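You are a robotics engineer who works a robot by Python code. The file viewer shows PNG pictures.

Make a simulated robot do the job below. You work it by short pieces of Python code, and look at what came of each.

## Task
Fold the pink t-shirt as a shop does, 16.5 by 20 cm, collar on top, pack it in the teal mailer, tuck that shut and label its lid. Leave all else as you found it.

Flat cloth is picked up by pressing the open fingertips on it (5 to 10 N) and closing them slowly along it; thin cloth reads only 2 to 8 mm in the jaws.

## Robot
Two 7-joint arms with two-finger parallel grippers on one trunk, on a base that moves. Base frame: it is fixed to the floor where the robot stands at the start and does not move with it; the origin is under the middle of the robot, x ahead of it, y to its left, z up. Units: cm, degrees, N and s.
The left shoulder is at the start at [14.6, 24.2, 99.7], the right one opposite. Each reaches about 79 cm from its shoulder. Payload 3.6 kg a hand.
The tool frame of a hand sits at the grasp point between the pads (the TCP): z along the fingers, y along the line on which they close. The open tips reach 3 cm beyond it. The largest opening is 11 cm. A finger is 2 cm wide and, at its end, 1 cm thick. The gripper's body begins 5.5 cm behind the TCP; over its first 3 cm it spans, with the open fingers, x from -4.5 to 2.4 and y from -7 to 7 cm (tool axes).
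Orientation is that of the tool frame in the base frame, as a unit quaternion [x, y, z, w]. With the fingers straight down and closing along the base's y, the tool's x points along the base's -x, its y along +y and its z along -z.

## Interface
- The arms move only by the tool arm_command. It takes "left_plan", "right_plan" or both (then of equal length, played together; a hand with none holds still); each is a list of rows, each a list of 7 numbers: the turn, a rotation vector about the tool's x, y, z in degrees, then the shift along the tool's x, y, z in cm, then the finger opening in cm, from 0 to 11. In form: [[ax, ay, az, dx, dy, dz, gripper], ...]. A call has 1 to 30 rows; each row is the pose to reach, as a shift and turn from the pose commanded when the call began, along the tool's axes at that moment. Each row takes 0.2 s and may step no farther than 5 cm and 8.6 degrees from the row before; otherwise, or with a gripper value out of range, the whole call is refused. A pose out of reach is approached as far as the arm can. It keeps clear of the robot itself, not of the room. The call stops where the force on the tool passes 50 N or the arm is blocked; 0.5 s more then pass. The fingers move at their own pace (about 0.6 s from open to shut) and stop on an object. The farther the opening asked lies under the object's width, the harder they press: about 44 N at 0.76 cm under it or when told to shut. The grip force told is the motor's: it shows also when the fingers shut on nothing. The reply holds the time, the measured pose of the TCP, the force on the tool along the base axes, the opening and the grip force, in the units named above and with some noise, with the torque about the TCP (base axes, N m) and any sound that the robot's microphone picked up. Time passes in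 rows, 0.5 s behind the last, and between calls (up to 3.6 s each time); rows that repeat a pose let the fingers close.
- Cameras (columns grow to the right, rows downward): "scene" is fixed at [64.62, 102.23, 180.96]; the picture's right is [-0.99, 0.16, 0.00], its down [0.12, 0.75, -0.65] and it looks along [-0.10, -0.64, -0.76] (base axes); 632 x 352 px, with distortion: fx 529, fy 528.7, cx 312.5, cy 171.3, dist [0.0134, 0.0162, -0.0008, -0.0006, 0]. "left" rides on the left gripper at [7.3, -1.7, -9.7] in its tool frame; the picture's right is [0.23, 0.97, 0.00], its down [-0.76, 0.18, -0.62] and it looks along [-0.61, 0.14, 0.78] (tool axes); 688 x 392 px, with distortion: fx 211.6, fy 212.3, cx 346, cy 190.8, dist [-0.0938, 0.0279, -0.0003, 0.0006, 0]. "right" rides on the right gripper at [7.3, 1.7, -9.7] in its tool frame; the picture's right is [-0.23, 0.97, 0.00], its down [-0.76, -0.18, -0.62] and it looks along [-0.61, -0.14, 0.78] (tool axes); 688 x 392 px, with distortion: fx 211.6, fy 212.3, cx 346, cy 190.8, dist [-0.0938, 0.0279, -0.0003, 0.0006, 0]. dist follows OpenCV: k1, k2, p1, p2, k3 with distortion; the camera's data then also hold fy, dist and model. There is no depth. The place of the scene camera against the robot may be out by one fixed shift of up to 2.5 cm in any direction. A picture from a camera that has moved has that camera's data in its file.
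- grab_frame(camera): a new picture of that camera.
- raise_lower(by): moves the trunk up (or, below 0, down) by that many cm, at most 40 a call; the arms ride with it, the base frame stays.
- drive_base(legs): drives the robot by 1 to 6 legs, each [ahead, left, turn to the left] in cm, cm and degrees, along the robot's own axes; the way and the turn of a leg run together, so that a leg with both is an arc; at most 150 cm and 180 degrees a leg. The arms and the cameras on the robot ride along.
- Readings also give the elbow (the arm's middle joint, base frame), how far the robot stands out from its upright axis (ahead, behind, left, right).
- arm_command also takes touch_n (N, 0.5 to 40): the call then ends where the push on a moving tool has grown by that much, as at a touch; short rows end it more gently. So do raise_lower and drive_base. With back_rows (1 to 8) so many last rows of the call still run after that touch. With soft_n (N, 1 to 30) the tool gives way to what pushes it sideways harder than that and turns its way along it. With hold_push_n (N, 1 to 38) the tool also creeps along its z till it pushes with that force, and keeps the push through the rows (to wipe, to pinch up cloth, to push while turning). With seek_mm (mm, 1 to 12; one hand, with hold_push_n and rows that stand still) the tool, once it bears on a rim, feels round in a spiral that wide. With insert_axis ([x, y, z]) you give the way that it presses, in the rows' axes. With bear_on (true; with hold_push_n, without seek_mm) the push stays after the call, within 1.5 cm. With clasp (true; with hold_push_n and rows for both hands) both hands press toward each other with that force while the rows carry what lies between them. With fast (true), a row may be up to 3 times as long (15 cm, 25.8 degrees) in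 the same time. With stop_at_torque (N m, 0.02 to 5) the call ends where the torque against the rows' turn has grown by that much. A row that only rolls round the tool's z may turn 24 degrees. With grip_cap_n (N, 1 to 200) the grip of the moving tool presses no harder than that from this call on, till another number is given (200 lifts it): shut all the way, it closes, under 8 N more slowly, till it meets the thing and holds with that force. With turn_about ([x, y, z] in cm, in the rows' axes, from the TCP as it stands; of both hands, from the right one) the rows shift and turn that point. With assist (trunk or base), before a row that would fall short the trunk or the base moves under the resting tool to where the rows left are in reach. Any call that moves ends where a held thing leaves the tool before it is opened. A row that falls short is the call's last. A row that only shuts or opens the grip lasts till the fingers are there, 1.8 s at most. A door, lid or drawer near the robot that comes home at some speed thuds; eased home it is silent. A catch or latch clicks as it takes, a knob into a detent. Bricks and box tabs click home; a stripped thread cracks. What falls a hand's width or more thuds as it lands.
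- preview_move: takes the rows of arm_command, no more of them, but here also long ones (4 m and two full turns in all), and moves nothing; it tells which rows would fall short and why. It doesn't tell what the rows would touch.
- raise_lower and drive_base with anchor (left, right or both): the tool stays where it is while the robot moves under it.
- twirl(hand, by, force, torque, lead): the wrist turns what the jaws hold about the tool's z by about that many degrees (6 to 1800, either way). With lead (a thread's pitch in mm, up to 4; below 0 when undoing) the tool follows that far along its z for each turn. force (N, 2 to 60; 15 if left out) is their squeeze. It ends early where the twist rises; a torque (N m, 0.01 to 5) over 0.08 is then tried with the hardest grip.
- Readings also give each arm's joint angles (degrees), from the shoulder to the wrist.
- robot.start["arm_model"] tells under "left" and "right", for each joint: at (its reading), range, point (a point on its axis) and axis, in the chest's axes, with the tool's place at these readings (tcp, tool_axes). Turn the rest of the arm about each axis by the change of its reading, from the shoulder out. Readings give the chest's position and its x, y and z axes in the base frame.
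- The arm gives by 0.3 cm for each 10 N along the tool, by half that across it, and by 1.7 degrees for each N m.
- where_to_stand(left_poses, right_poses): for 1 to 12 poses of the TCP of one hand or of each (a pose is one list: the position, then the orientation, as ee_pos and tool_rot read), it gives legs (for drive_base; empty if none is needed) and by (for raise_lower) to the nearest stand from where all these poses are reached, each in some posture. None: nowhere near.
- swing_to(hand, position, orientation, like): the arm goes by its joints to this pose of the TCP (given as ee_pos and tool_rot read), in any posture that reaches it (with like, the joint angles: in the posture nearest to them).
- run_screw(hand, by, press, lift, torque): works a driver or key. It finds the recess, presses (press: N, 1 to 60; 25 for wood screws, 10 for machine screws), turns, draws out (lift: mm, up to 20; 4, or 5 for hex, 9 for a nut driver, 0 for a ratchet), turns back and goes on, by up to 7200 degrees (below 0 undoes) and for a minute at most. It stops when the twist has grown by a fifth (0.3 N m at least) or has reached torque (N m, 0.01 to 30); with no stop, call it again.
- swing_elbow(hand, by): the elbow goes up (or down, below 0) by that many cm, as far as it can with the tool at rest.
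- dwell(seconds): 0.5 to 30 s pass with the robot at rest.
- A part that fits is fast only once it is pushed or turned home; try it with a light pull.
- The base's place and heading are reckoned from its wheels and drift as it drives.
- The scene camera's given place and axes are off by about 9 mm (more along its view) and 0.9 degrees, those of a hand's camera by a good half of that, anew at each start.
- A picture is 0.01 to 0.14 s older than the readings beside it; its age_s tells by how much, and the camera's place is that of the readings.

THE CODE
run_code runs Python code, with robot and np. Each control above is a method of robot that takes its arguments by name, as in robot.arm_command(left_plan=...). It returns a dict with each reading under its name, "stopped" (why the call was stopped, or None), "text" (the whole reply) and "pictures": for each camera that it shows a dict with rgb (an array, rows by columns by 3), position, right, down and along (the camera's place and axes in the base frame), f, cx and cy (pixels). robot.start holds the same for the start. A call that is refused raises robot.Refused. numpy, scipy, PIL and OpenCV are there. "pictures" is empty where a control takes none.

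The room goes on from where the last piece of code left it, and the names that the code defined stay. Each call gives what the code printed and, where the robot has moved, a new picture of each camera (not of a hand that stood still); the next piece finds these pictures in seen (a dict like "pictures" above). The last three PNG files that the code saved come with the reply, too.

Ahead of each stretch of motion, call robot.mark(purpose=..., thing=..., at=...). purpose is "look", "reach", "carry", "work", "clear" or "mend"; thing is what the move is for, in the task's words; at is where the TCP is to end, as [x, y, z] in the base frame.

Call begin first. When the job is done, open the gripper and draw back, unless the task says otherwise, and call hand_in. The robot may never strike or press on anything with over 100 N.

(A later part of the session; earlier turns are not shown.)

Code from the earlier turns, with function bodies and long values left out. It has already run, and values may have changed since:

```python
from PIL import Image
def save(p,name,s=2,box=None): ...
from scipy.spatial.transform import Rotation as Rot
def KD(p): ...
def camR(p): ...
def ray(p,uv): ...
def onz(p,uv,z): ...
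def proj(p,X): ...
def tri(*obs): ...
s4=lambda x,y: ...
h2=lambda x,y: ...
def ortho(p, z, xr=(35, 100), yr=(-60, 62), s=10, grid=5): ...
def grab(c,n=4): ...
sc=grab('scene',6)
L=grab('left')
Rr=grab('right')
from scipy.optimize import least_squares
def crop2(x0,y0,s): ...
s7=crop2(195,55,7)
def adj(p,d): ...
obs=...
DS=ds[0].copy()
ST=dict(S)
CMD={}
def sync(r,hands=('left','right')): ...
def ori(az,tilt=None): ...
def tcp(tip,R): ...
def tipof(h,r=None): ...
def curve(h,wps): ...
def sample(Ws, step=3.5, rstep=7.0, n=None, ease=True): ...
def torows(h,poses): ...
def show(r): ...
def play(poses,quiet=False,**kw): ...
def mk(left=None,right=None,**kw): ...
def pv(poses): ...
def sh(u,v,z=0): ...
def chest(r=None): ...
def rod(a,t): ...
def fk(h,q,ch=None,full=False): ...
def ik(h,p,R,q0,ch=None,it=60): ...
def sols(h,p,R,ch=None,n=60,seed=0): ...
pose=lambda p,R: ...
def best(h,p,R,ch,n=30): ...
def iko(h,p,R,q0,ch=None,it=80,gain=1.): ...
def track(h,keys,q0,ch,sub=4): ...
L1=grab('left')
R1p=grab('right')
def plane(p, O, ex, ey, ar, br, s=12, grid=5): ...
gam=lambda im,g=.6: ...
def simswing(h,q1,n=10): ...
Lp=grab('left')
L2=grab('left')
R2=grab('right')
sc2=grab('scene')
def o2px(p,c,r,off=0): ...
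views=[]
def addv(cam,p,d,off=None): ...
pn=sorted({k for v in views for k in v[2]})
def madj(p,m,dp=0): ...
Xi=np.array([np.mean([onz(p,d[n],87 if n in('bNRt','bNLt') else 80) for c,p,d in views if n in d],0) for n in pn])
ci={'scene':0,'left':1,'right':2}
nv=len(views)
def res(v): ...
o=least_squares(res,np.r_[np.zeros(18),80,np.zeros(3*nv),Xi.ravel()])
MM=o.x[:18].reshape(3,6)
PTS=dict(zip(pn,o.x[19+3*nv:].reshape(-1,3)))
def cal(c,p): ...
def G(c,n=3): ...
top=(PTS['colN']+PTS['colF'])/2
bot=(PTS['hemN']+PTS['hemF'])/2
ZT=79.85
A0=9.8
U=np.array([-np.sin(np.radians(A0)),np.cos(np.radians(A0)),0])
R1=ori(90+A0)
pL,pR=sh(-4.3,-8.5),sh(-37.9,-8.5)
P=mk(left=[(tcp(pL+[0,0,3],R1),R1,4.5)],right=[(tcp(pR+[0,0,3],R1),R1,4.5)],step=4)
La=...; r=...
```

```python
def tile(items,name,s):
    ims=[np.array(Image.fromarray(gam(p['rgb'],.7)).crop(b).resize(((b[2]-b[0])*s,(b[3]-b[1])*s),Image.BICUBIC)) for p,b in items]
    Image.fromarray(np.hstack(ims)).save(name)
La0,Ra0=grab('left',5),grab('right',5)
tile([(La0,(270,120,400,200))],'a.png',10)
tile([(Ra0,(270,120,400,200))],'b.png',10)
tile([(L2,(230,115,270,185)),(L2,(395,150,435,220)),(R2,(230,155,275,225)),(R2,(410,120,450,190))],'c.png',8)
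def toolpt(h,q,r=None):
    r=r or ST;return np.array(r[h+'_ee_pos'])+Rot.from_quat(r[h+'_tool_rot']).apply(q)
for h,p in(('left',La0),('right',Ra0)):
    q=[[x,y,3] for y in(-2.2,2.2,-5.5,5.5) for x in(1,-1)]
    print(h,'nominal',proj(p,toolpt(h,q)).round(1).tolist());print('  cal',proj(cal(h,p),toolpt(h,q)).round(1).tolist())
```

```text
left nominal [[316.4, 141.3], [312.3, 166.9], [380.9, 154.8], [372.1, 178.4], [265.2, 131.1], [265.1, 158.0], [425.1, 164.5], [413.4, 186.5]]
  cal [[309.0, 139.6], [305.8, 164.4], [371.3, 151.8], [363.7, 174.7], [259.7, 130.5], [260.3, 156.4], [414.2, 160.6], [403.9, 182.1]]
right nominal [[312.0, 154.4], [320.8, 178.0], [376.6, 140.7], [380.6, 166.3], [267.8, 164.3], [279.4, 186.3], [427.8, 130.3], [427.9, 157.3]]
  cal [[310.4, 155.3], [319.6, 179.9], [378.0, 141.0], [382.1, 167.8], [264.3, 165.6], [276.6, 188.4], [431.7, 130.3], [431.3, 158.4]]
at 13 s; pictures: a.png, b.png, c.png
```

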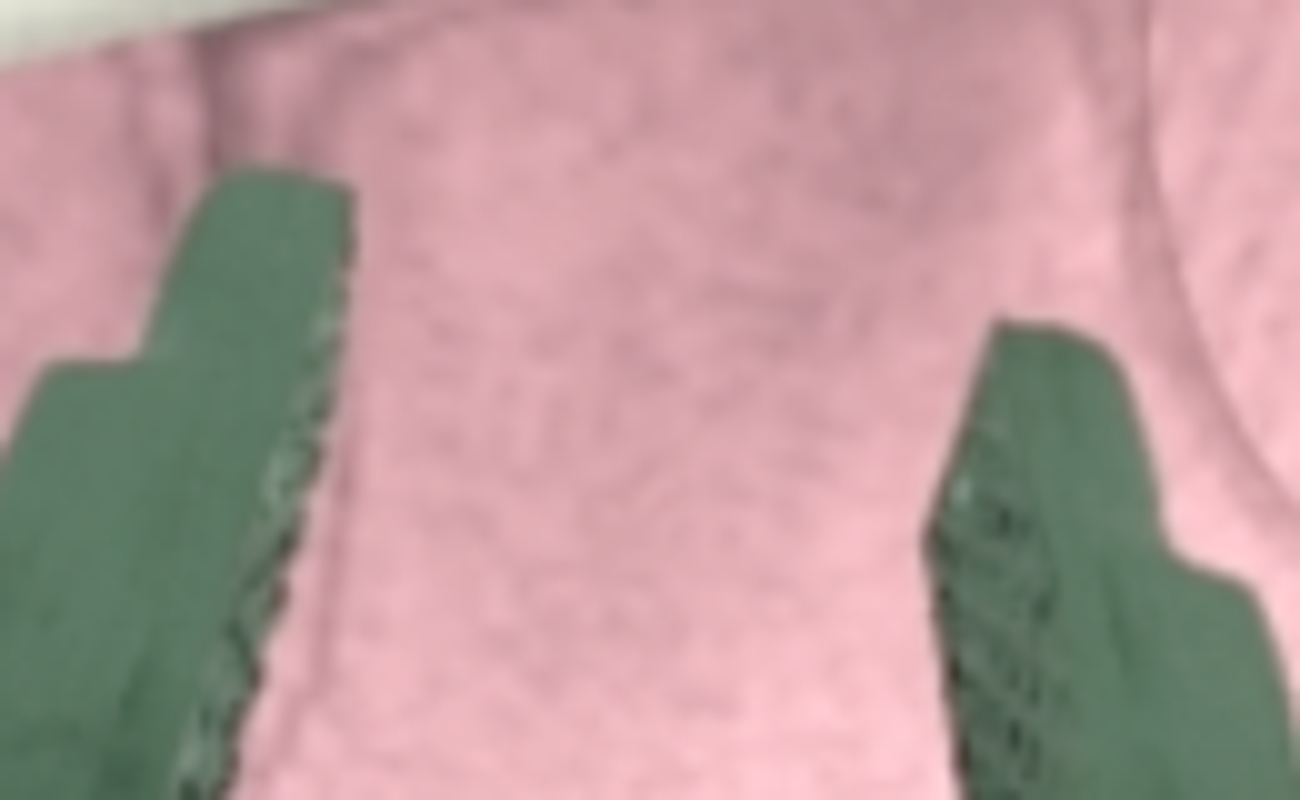

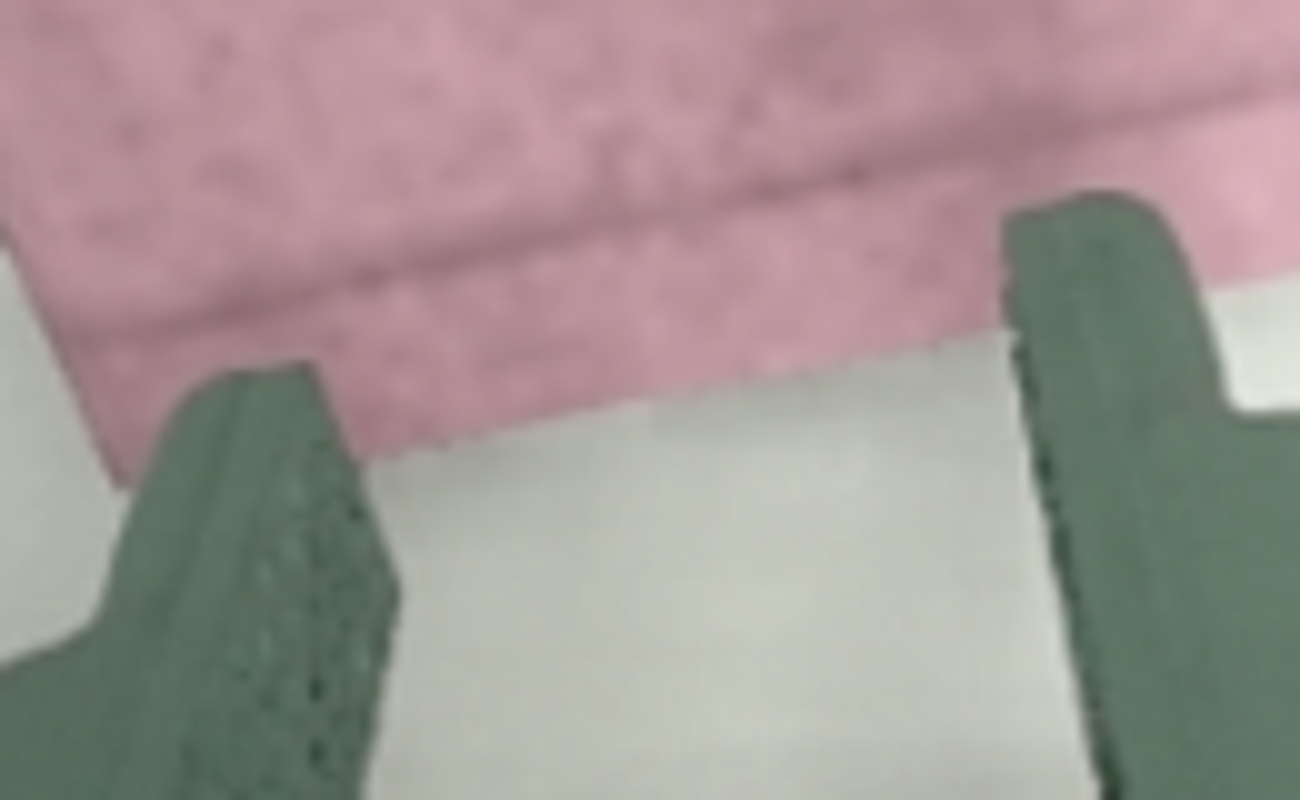

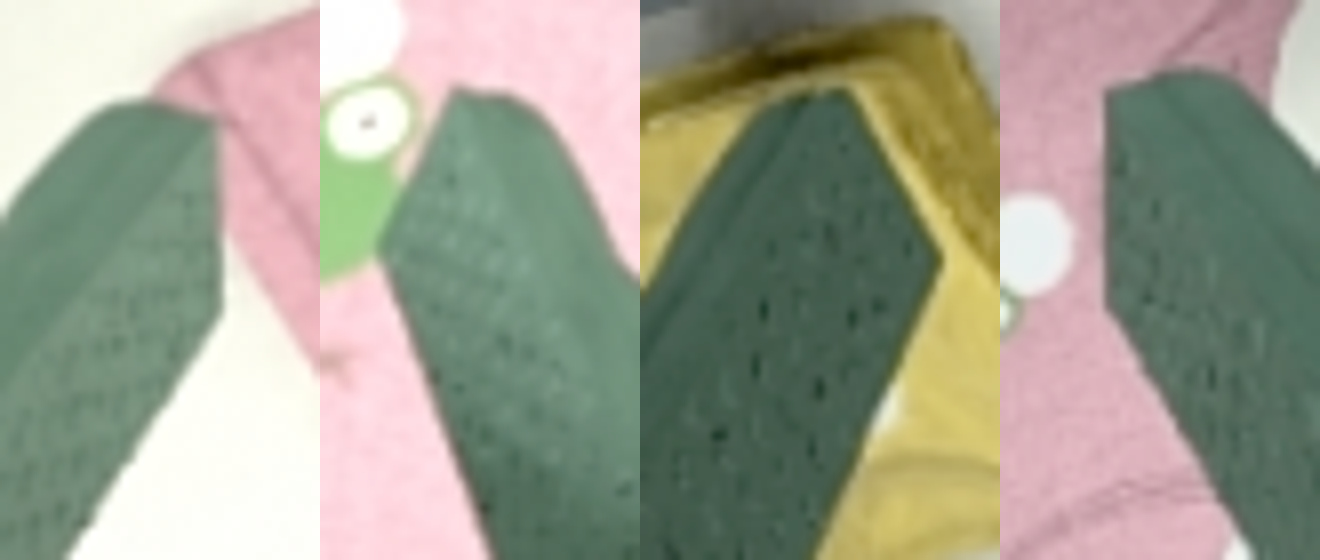

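```python
def toolcam(h,p,r):
    Rt_=Rot.from_quat(r[h+'_tool_rot']).inv();q=dict(p)
    q['position']=Rt_.apply(p['position']-np.array(r[h+'_ee_pos']))
    for k in('right','down','along'):q[k]=Rt_.apply(p[k])
    return q
TC={'left':toolcam('left',La0,ST),'right':toolcam('right',Ra0,ST)}
c10=crop2(270,120,10)
FO=[('left',1,-1,4.41,c10(355,187)),('left',1,1,4.41,c10(995,318)),('left',-1,1,4.41,c10(922,540)),
('right',1,-1,4.39,c10(312,360)),('right',-1,-1,4.39,c10(402,588)),('right',1,1,4.39,c10(1002,217)),
('left',1,-1,11,crop2(230,115,8)(216,121)),('left',-1,-1,11,crop2(230,115,8)(222,312)),('left',1,1,11,crop2(395,150,8)(135,87)),('left',-1,1,11,crop2(395,150,8)(57,250)),
('right',1,-1,11,crop2(230,155,8)(208,88)),('right',-1,-1,11,crop2(230,155,8)(305,264)),('right',1,1,11,crop2(410,120,8)(145,92)),('right',-1,1,11,crop2(410,120,8)(146,308))]
wl=lambda c,r:proj(La,[70-r/28,24-c/28,ZT+.2])[0]
addv('left',La0,dict(colN=wl(157,287),seam=wl(302,482),eyeF=wl(444,39),colF=(510,126),slT=(168,165),fT=(571,232),fL=(501,264)))
addv('right',Ra0,dict(hemN=c10(115,490)))
nv=len(views)
def res2(v):
    r=list(res(v[3:]));M=v[3:21].reshape(3,6)
    for h,sx,sy,op,uv in FO: r+=list((proj(madj(TC[h],M[ci[h]]),[sx*v[0],sy*(op/2+v[1]),v[2]])[0]-uv)/.5)
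    return np.array(r+[(v[0]-1)/.1,v[1]/.05,(v[2]-3)/.1])
o=least_squares(res2,np.r_[1,0,3,np.zeros(18),80,np.zeros(3*nv),Xi.ravel()],loss='soft_l1')
v=o.x[3:];MM=v[:18].reshape(3,6);print(o.x[:3],MM.round(2),v[18],o.cost,len(o.fun));dp=v[19:19+3*nv].reshape(-1,3);print(dp.round(2))
PTS=dict(zip(pn,v[19+3*nv:].reshape(-1,3)))
for n in pn:print(n,PTS[n].round(2))
```

```text
[0.94514593 0.06485031 2.99653682] [[ 0.37  1.08  0.68 -0.34  0.11 -0.24]
 [ 0.56  0.33 -0.71 -0.27  0.76  0.39]
 [ 0.39 -0.24  0.91 -0.19  0.4  -0.44]] 79.94088454800057 51.350927253444226 265
[[-0.03  0.18 -0.04]
 [ 0.09  0.04 -0.09]
 [-0.    0.08  0.01]
 [ 0.06 -0.05 -0.  ]
 [ 0.07  0.15 -0.05]
 [-0.01  0.01 -0.02]
 [-0.07 -0.07  0.01]
 [ 0.08 -0.21  0.07]
 [ 0.01  0.05 -0.08]
 [-0.3  -0.26  0.29]]
arm [53.08  0.33 80.1 ]
armF [82.28  5.71 80.12]
bNLt [43.95 54.09 86.9 ]
bNRb [44.21 28.85 79.94]
bNRt [44.22 28.85 86.85]
colF [69.65 20.26 80.14]
colN [59.91 18.53 80.12]
eyeF [68.84  8.42 80.17]
eyeN [64.85  7.63 80.13]
fL [86.67  4.82 80.14]
fT [89.79 13.58 80.12]
hemF [ 86.34 -17.03  80.15]
hemN [ 57.29 -22.32  80.15]
seam [53.08 13.4  80.2 ]
slL [49.82 -1.9  80.21]
slT [43.39  5.22 80.12]
tLN [38.19 60.45 79.92]
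tRN [ 39.1  -51.3   79.94]
at 13 s; pictures: none, as the robot has not moved
```

```python
ZT=79.95
A0=10.2;U=np.array([-np.sin(np.radians(A0)),np.cos(np.radians(A0)),0]);V=np.array([U[1],-U[0],0]);R1=ori(90+A0)
pL=np.array([57.17,13.67,ZT]);pR=np.array([63.45,-19.07,ZT])
robot.mark(purpose='reach',thing='pink t-shirt',at=tcp(pL,R1).round(1).tolist())
r=play(mk(left=[(tcp(pL+[0,0,.7],R1),R1,4.5)],right=[(tcp(pR+[0,0,.5],R1),R1,4.5)],n=3))
def still(hands,gs): return {h:[[CMD[h][0].copy(),CMD[h][1],float(g)] for g in gs] for h in hands}
B=('left','right')
r=play(still(B,[4.5]*4),hold_push_n=7)
```

```text
t 14.3 stopped None
left tcp [57.22, 13.67, 83.55] tip [57.22 13.67 80.55] F [0.3, 0.2, 0.5] open 4.41 0.0 j [79.9, 32.9, -93.6, 98.1, 100.4, -94.1, 15.7] elb [43.8, 38.6, 109.1]
right tcp [63.52, -19.03, 83.54] tip [ 63.51 -19.03  80.54] F [-0.1, -0.2, 0.8] open 4.39 0.1 j [88.0, 32.7, -102.7, 83.0, -121.3, 84.0, -71.8] elb [44.59, -38.67, 112.4]
t 15.3 stopped None
left tcp [57.21, 13.66, 83.05] tip [57.22 13.65 80.05] F [-0.4, 0.8, 7.8] open 4.41 0.2 j [79.1, 32.7, -93.6, 97.4, 99.6, -93.5, 15.1] elb [43.7, 38.48, 108.69]
right tcp [63.44, -19.03, 83.44] tip [ 63.45 -19.03  80.44] F [1.1, -0.8, 5.8] open 4.39 0.0 j [87.7, 32.6, -102.7, 82.9, -121.5, 83.7, -71.5] elb [44.59, -38.72, 112.29]
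at 15 s; pictures: scene, right, left
```

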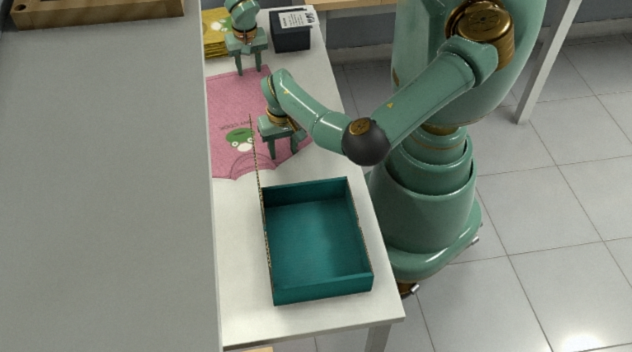

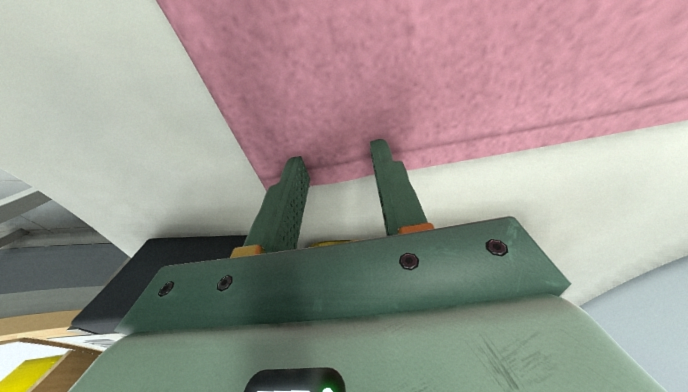

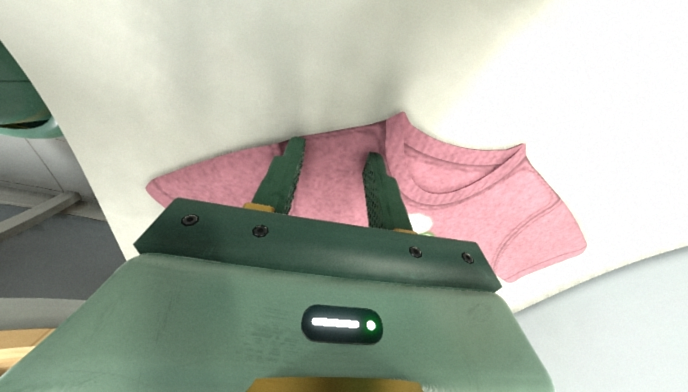

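```python
ZC={'left':80.05,'right':80.44}
robot.mark(purpose='work',thing='pink t-shirt',at=CMD['left'][0].round(1).tolist())
r=play(still(B,[4.0,3.5,3.0,2.5,2.0,1.5,1.0,.5,0,0]),hold_push_n=7)
```

```text
t 19.3 stopped None
left tcp [57.18, 13.59, 83.04] tip [57.2  13.58 80.04] F [0.6, 0.6, 7.7] open 0.36 44.2 j [79.1, 32.7, -93.6, 97.6, 99.2, -93.4, 15.3] elb [43.7, 38.48, 108.69]
right tcp [63.44, -19.0, 83.43] tip [ 63.44 -19.    80.43] F [-0.3, -0.1, 7.5] open 0.34 43.9 j [87.8, 32.6, -102.7, 82.8, -121.3, 83.6, -72.1] elb [44.7, -38.7, 112.29]
at 19 s; pictures: scene, right, left
```

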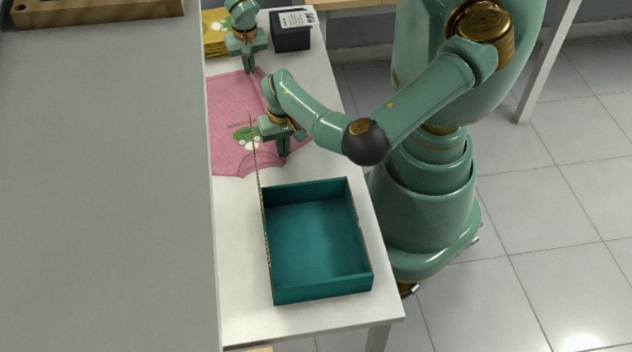

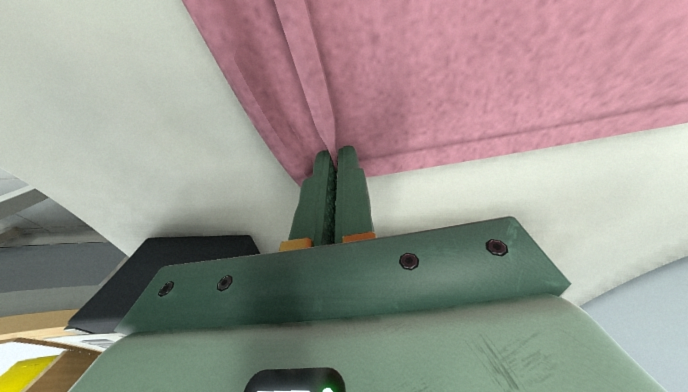

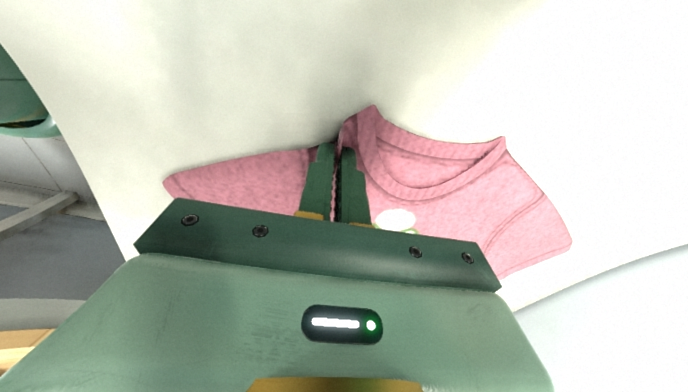

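```python
D1=np.linalg.norm((CMD['left'][0]-CMD['right'][0])[:2]);print(D1)
def pair(cx,cy,h,ang,tilt=0,g=0,D=None,hs=('left','right')):
    """two tips on a line through (cx,cy) turned by ang from +y; tilt>0: fingers point toward +x"""
    D=D or D1;u=np.array([-np.sin(np.radians(ang)),np.cos(np.radians(ang)),0]);R=ori(90+ang,-tilt*u)
    return [(tcp(np.array([cx,cy,ZC[k]+h])+s*D/2*u,R),R,g) for k,s in zip(hs,(1,-1))]
def mk2(wps,**kw): return mk(left=[w[0] for w in wps],right=[w[1] for w in wps],**kw)
P=mk2([pair(60.8,-2.8,3,9.5),pair(62,-3.3,9,5,D=D1+.2),pair(62.5,-3.8,15,0,D=D1+.3)],step=2.2)
r=pv(P)
if 'short' not in r['text']:
    robot.mark(purpose='work',thing='pink t-shirt',at=P['left'][-1][0].round(1).tolist())
    r=play(P)
    save(G('scene'),'a.png',5,(190,0,390,200))
```

```text
33.1857755672517
10 rows: every row is in reach
t 21.9 stopped None
left tcp [62.65, 13.0, 97.68] tip [62.62 13.   94.68] F [0.2, -1.0, -0.3] open 0.36 44.0 j [96.2, 29.2, -89.1, 90.1, 123.5, -109.6, 6.4] elb [46.22, 36.71, 117.0]
right tcp [62.53, -20.55, 98.12] tip [ 62.53 -20.55  95.12] F [0.2, 1.1, -0.3] open 0.34 44.2 j [104.5, 39.7, -100.2, 94.2, -116.8, 100.2, -67.0] elb [43.2, -41.98, 120.32]
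at 22 s; pictures: scene, right, left, a.png
```

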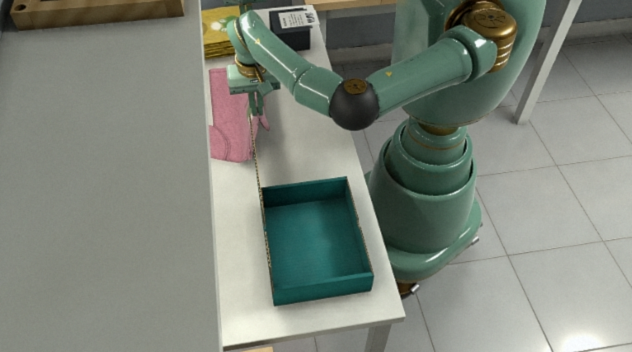

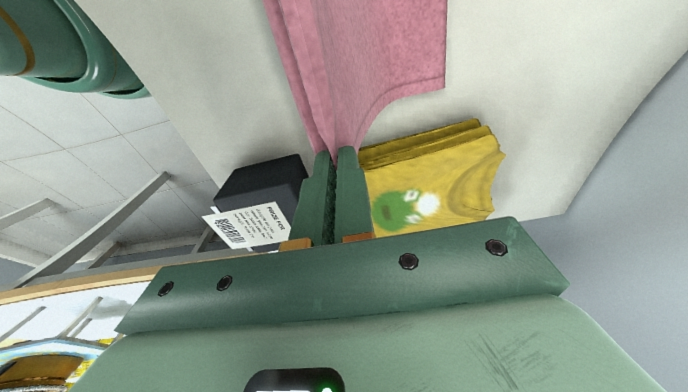

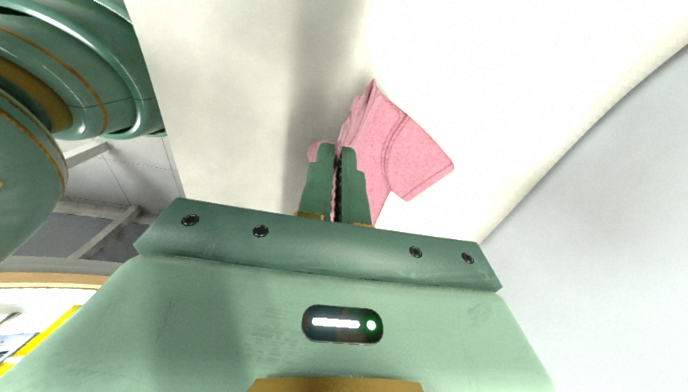

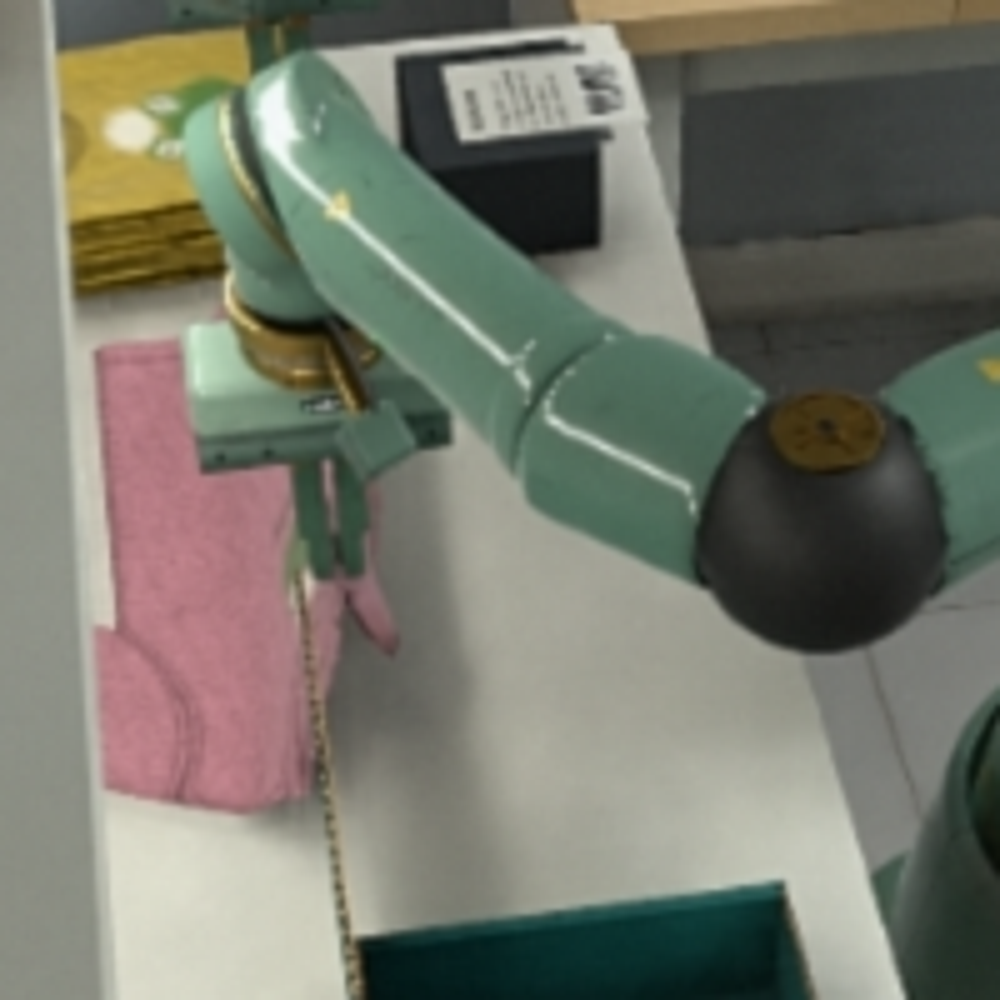

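```python
s_,l_,r_=G('scene',5),G('left'),G('right')
save(gam(s_['rgb']),'a.png',12,(230,85,300,170));save(l_,'b.png',7,(280,65,460,215));save(gam(r_['rgb']),'c.png',5,(240,0,460,170))
print(tri((s_,(269.3,130)),(l_,(309,158))))
print(onz(s_,(269.3,130),ZT))
print('left-cam trace of that ray',[(z,proj(l_,onz(s_,(269.3,130),z))[0].round().tolist()) for z in(80,82,84,86,88)])
```

```text
(array([59.63,  1.97, 77.17]), [0.2, 0.2])
[59.56155216  4.68882817 79.95      ]
left-cam trace of that ray [(80, [307.0, 151.0]), (82, [308.0, 146.0]), (84, [308.0, 139.0]), (86, [309.0, 131.0]), (88, [310.0, 121.0])]
at 22 s; pictures: a.png, b.png, c.png
```

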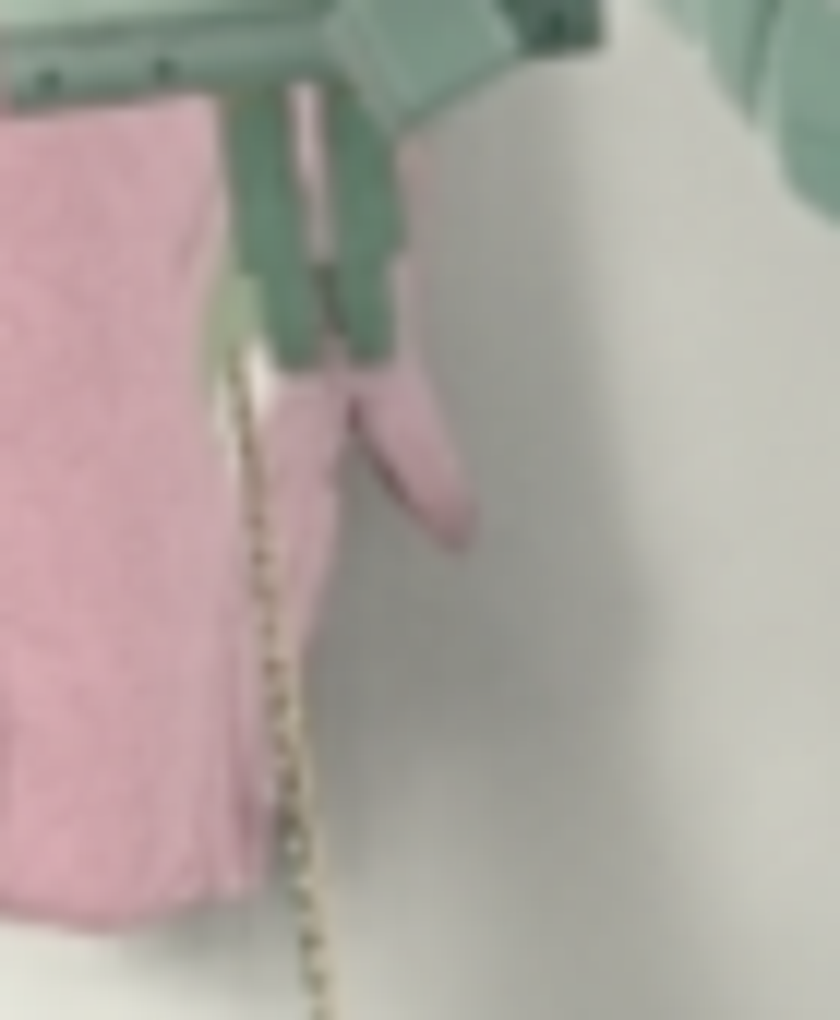

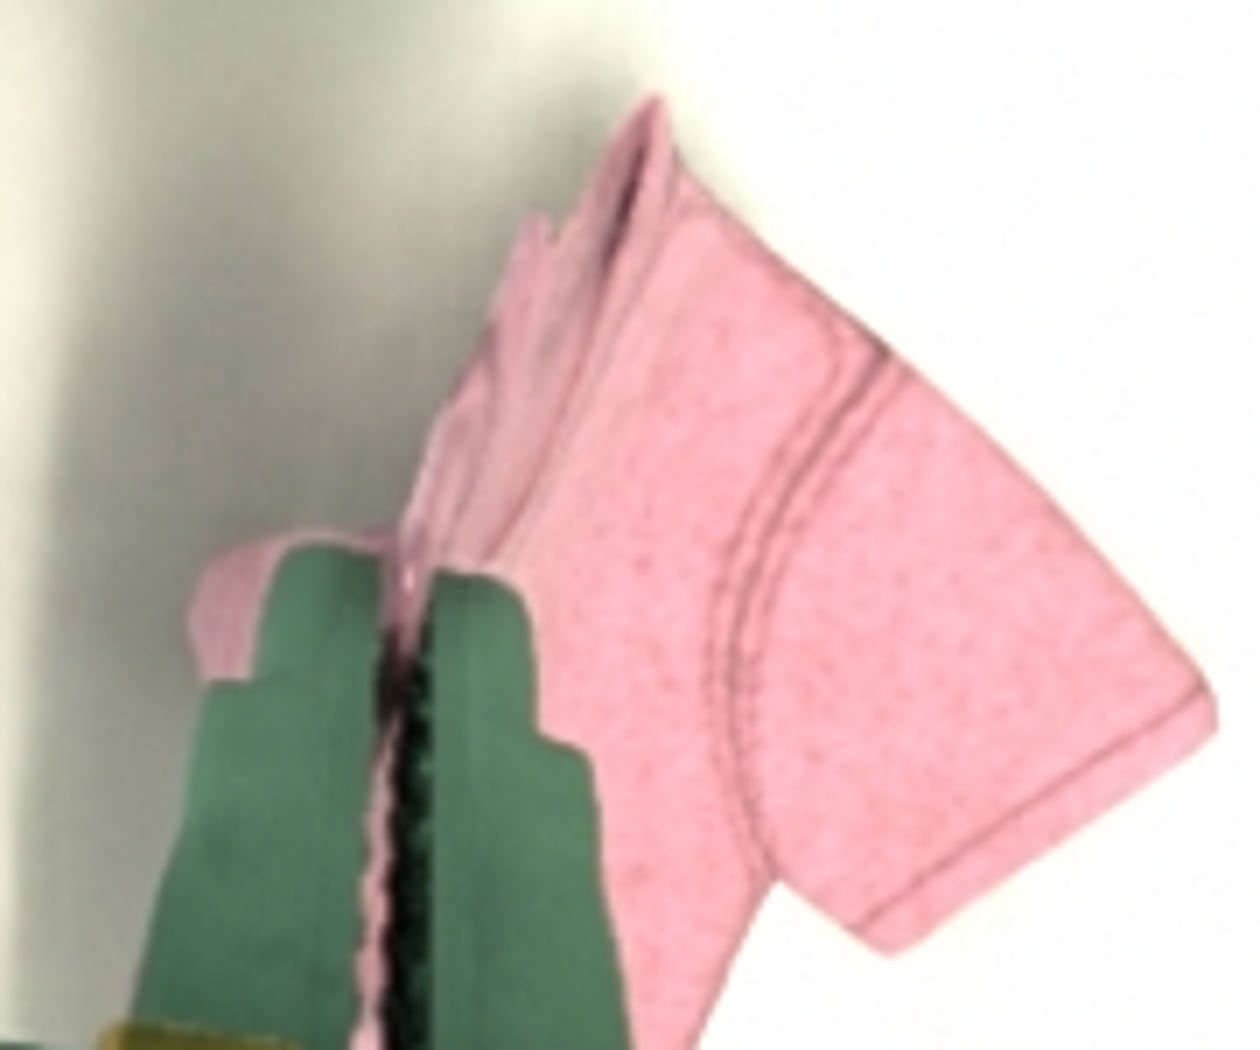

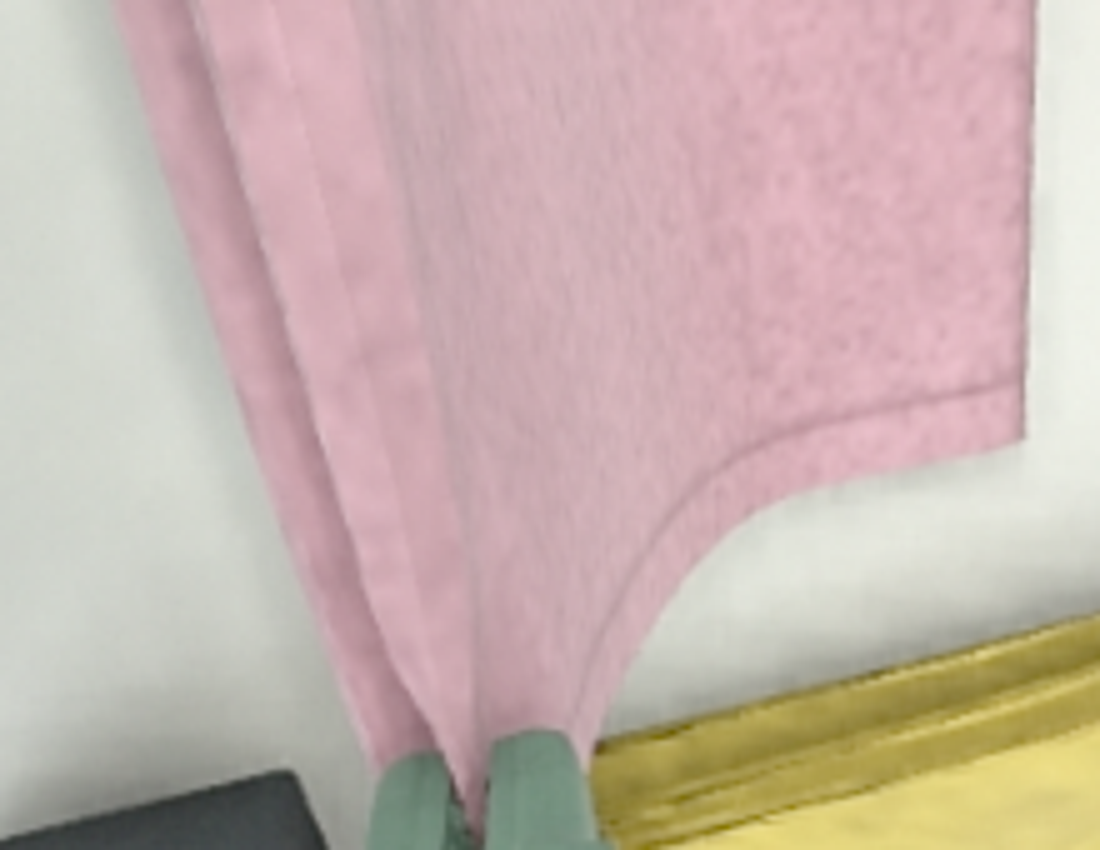

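```python
Dd=D1+.25
P=mk2([pair(62.2,-3.8,12.6,0,D=Dd),pair(57,-3.8,10.3,0,D=Dd),pair(50.5,-3.8,5.6,0,10,D=Dd),pair(46.3,-3.8,2,0,20,D=Dd),pair(44.5,-3.8,1.1,0,22,D=Dd)],step=1.8)
r=pv(P)
if 'short' not in r['text']:
    robot.mark(purpose='work',thing='pink t-shirt',at=P['left'][-1][0].round(1).tolist())
    r=play(P)
    s_=G('scene');save(s_,'a.png',5,(190,0,390,200))
```

```text
16 rows: right hand would fall short: row 14, 15, 16 (row 14: joint 3, 5 at its end (1 is at the shoulder); short by 0.4 cm and 1.0 degrees; another posture of the arm reaches the last pose; with assist the robot looks for a place from which the rows are in reach)
at 22 s; pictures: scene
```

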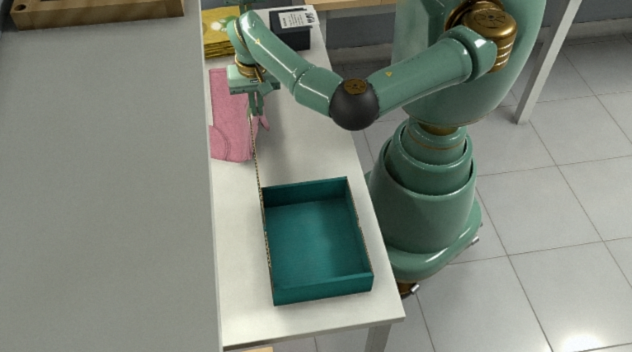

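```python
for tl in(17,13,8,0):
    P=mk2([pair(62.2,-3.8,12.6,0,D=Dd),pair(57,-3.8,10.3,0,D=Dd),pair(50.5,-3.8,5.6,0,tl/2,D=Dd),pair(46.3,-3.8,2,0,tl*.9,D=Dd),pair(44.5,-3.8,1.1,0,tl,D=Dd)],step=1.8)
    print(tl);r=pv(P)
    if 'short' not in r['text']: break
if 'short' not in r['text']:
    robot.mark(purpose='work',thing='pink t-shirt',at=P['left'][-1][0].round(1).tolist())
    r=play(P)
    s_=G('scene');save(s_,'a.png',5,(190,0,390,200))
```

```text
17
16 rows: every row is in reach
t 25.7 stopped None
left tcp [43.68, 12.93, 83.88] tip [44.52 12.94 81.  ] F [0.3, -0.4, 0.2] open 0.36 43.8 j [75.6, 38.4, -104.9, 134.9, 73.5, -104.9, 45.7] elb [41.39, 41.21, 107.1]
right tcp [43.69, -20.62, 84.17] tip [ 44.57 -20.63  81.3 ] F [0.3, 0.9, 0.5] open 0.34 43.7 j [105.9, 42.4, -140.2, 139.9, -163.9, 75.6, 3.0] elb [41.8, -43.92, 119.02]
at 26 s; pictures: scene, right, left, a.png
```

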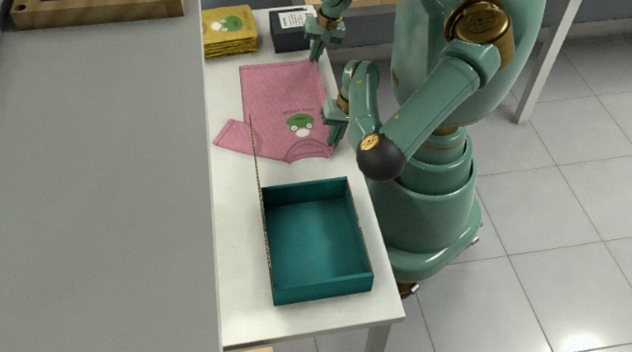

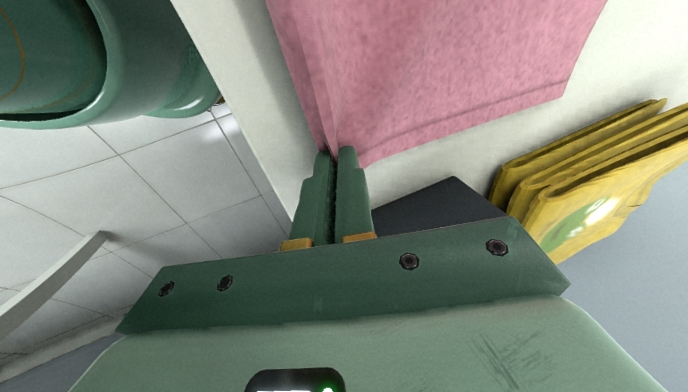

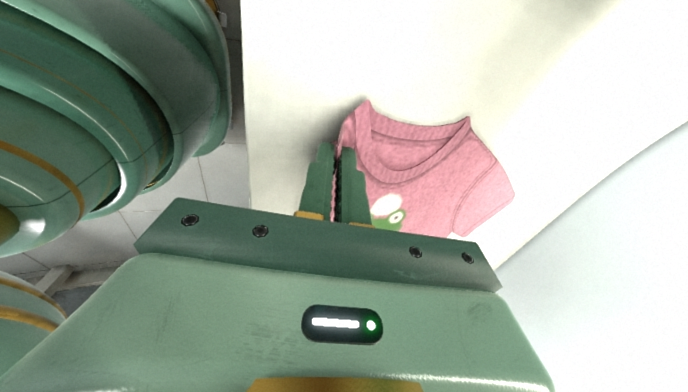

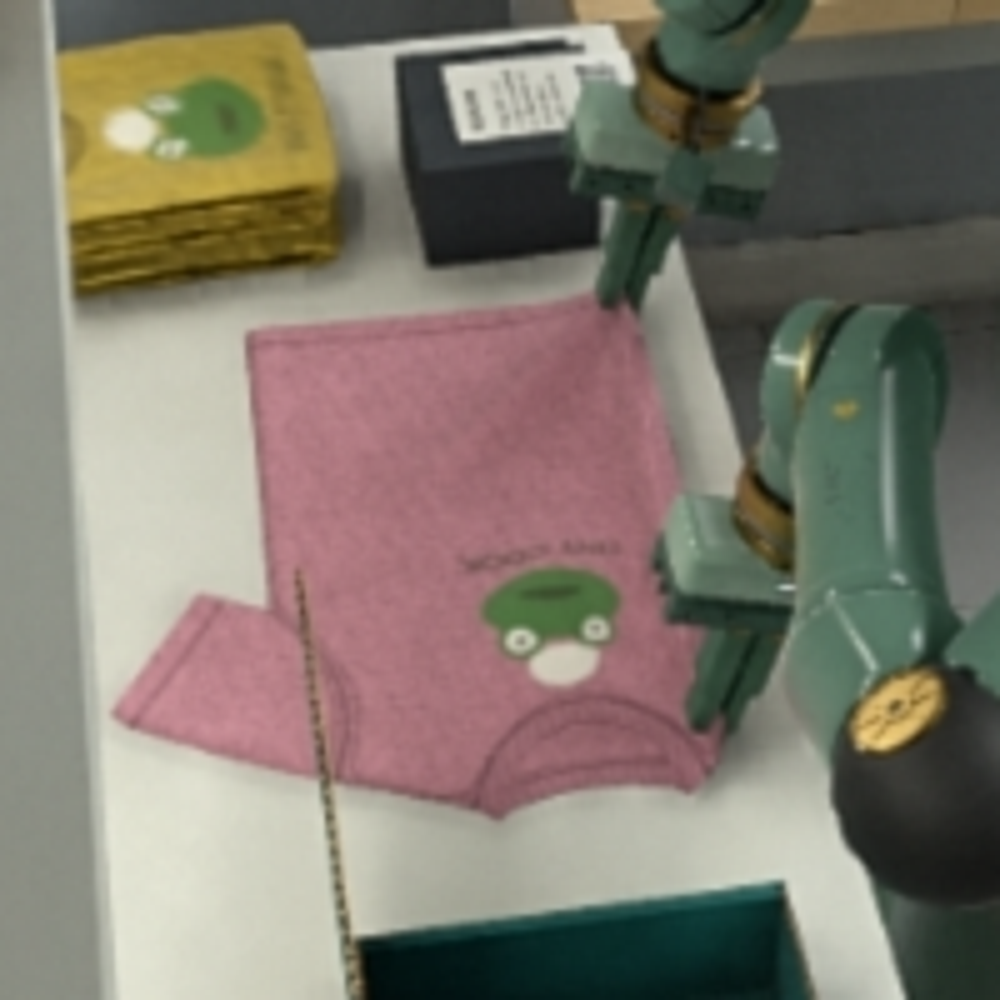

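```python
robot.mark(purpose='clear',thing='pink t-shirt',at=[44,12.9,88])
P0_=mk2([pair(44.3,-3.8,1.1,0,17,g=1.5,D=Dd),pair(44,-3.8,1.4,0,17,g=3.2,D=Dd),pair(43.6,-3.8,5,0,14,g=4.5,D=Dd)],step=2,n=6)
r=play(P0_,quiet=True)
robot.mark(purpose='reach',thing='pink t-shirt',at=[60,12.9,88])
P=mk2([pair(51,-3.8,7,0,5,g=4.5,D=Dd),pair(59.7,-3.8,5,0,0,g=4.5,D=Dd)],step=3.5)
r=play(P)
s_,l_,r_=G('scene',5),G('left'),G('right')
Image.fromarray(ortho(s_,ZT+.4,(38,78),(-28,24),24,2)).save('a.png')
Image.fromarray(np.hstack([ortho(l_,ZT+.4,(38,78),(-2,22),26,2),ortho(r_,ZT+.4,(38,78),(-28,-6),26,2)])).save('b.png')
```

```text
t 29.4 stopped None
left tcp [59.77, 12.97, 87.67] tip [59.73 12.98 84.67] F [0.3, 0.2, 0.2] open 4.39 0.1 j [84.2, 30.5, -90.9, 93.8, 108.4, -100.0, 5.0] elb [45.0, 37.4, 110.98]
right tcp [59.74, -20.5, 88.16] tip [ 59.73 -20.51  85.16] F [-0.2, 0.0, 0.2] open 4.33 0.1 j [106.9, 36.4, -122.0, 98.0, -107.2, 73.9, -51.6] elb [44.01, -40.8, 120.4]
at 29 s; pictures: scene, right, left, a.png, b.png
```

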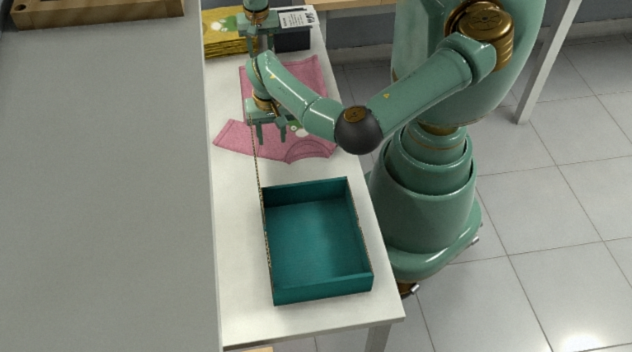

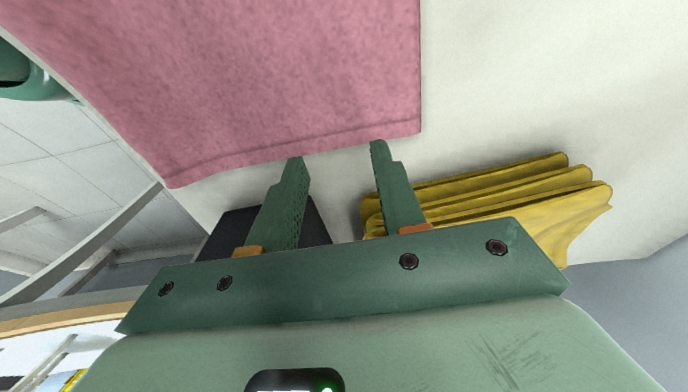

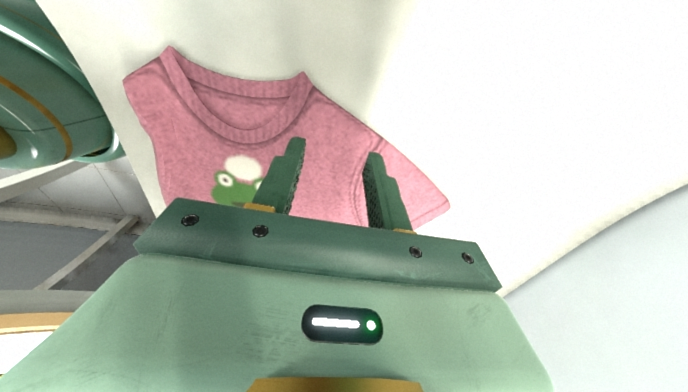

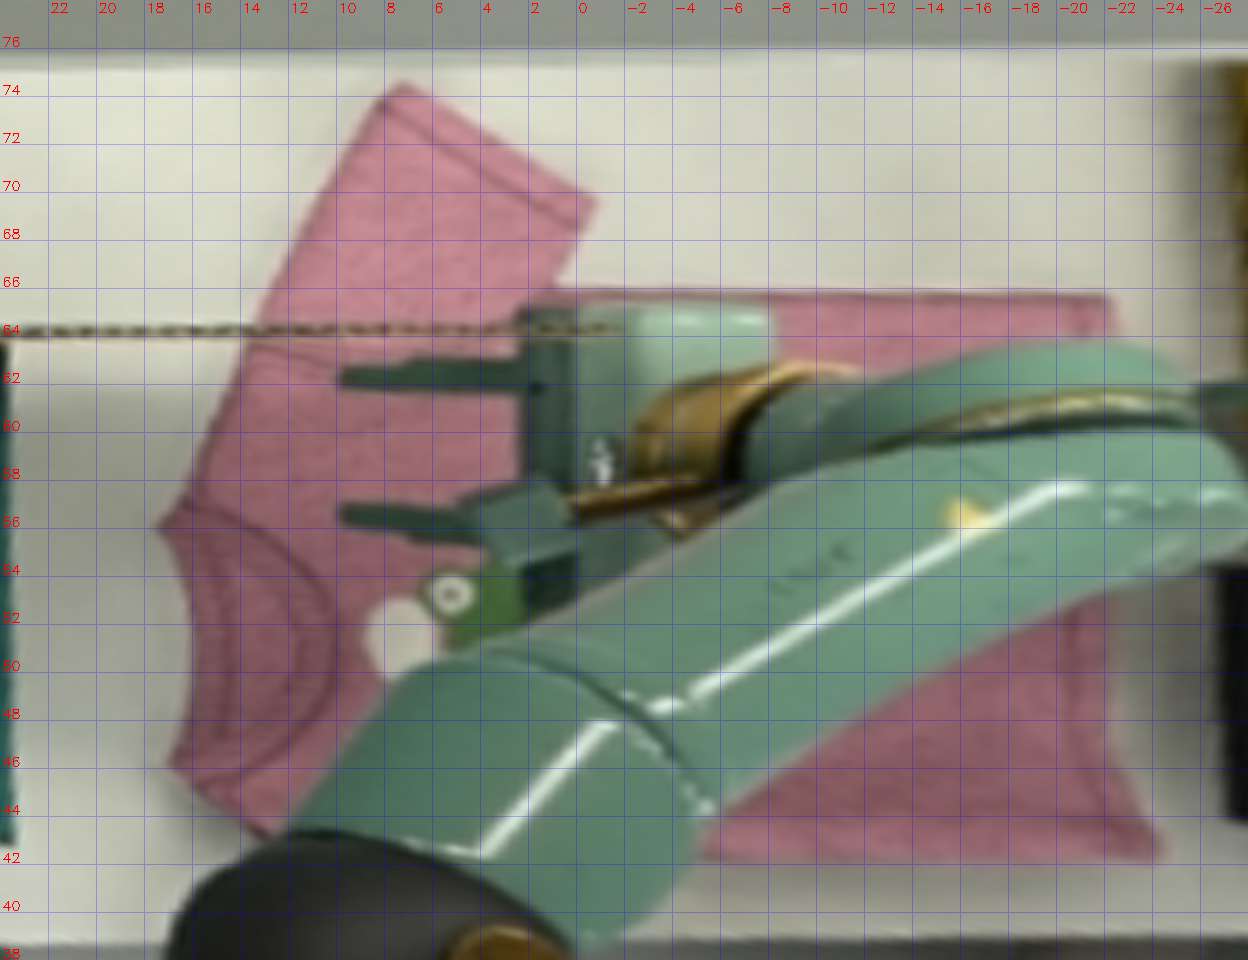

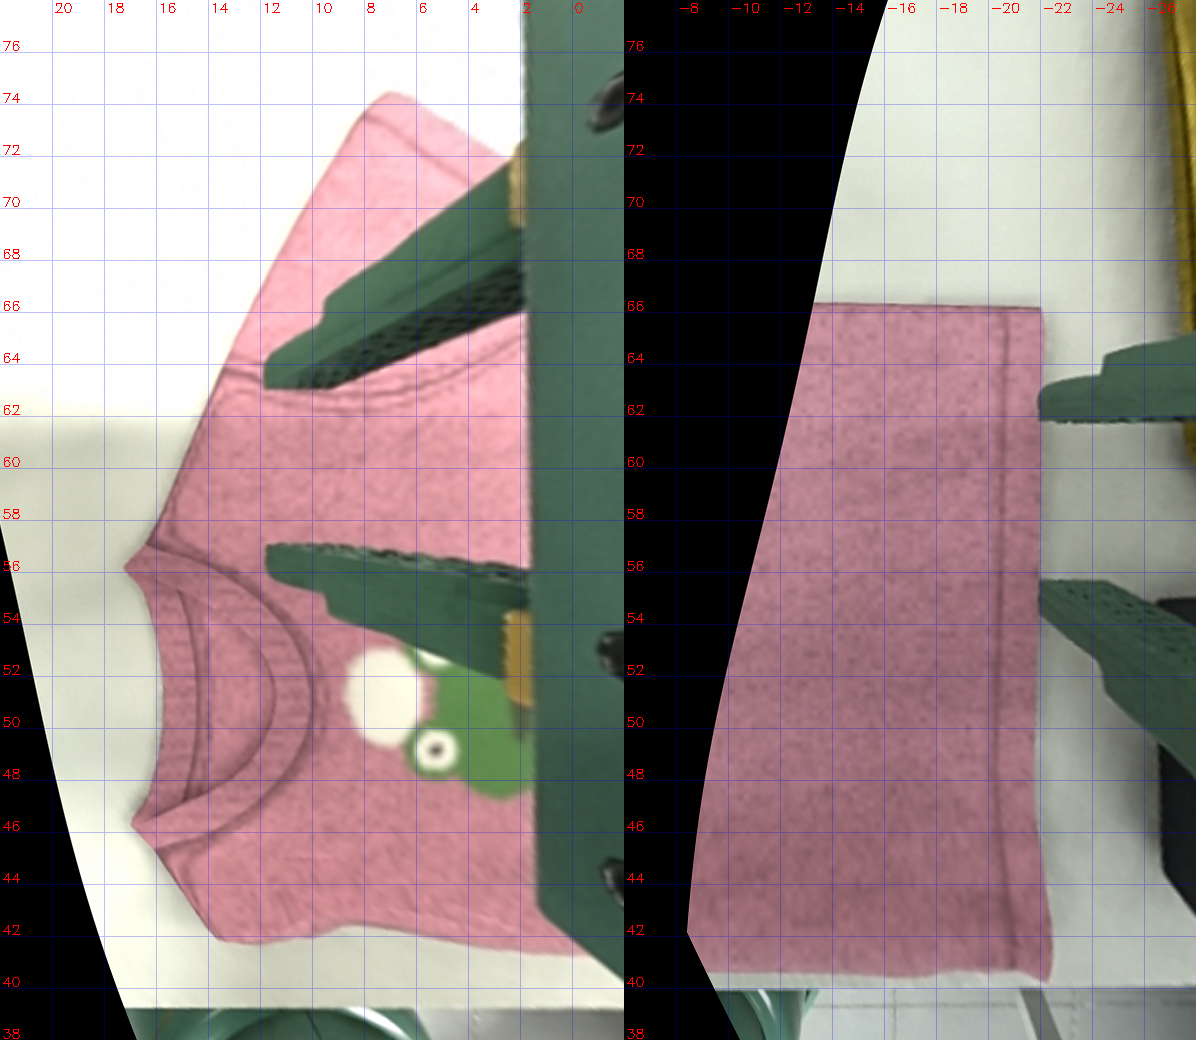

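```python
R0=ori(90)
robot.mark(purpose='reach',thing='pink t-shirt',at=[59.2,12.9,83.1])
r=play(mk(left=[(tcp([59.2,12.9,ZC['left']+.45],R0),R0,4.5)],right=[(tcp([59.1,-20.1,ZC['right']+.4],R0),R0,4.5)],n=4),quiet=True)
r=play(still(B,[4.5]*4),hold_push_n=7)
def pinch(shifts,g0=4.5,F=7,n=9):
    gs=list(np.linspace(g0,0,n+1)[1:])+[0]
    P={h:[[CMD[h][0]+np.array(s)*min(1,(g0-g)/(g0-.35)),CMD[h][1],float(g)] for g in gs] for h,s in shifts.items()}
    return play(P,hold_push_n=F)
if min(r['left_ft_force'][2],r['right_ft_force'][2])>4:
    robot.mark(purpose='work',thing='pink t-shirt',at=[57.2,12.9,83.1])
    r=pinch({'left':[-2,0,0],'right':[-2,0,0]})
    save(G('scene'),'a.png',5,(190,0,390,200))
```

```text
t 31.6 stopped None
left tcp [59.22, 13.0, 83.03] tip [59.19 13.   80.03] F [0.8, 0.5, 8.0] open 4.37 0.0 j [78.6, 29.6, -91.4, 91.2, 101.3, -95.2, 2.3] elb [44.4, 36.91, 108.29]
right tcp [59.12, -20.18, 83.42] tip [ 59.12 -20.19  80.42] F [0.0, -0.9, 7.3] open 4.33 0.1 j [100.6, 34.8, -122.6, 95.6, -110.7, 69.0, -47.8] elb [44.52, -40.0, 117.5]
t 38.6 stopped None
left tcp [57.29, 12.94, 83.08] tip [57.27 12.95 80.08] F [1.5, -0.3, 7.5] open 0.32 44.4 j [78.5, 31.2, -92.5, 96.2, 100.4, -95.5, 6.4] elb [43.99, 37.7, 108.29]
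right tcp [57.16, -20.12, 83.42] tip [ 57.16 -20.12  80.42] F [1.0, 0.0, 5.9] open 0.48 4.8 j [101.0, 36.7, -123.1, 100.5, -112.9, 68.7, -44.6] elb [43.99, -40.89, 117.71]
at 39 s; pictures: scene, right, left, a.png
```

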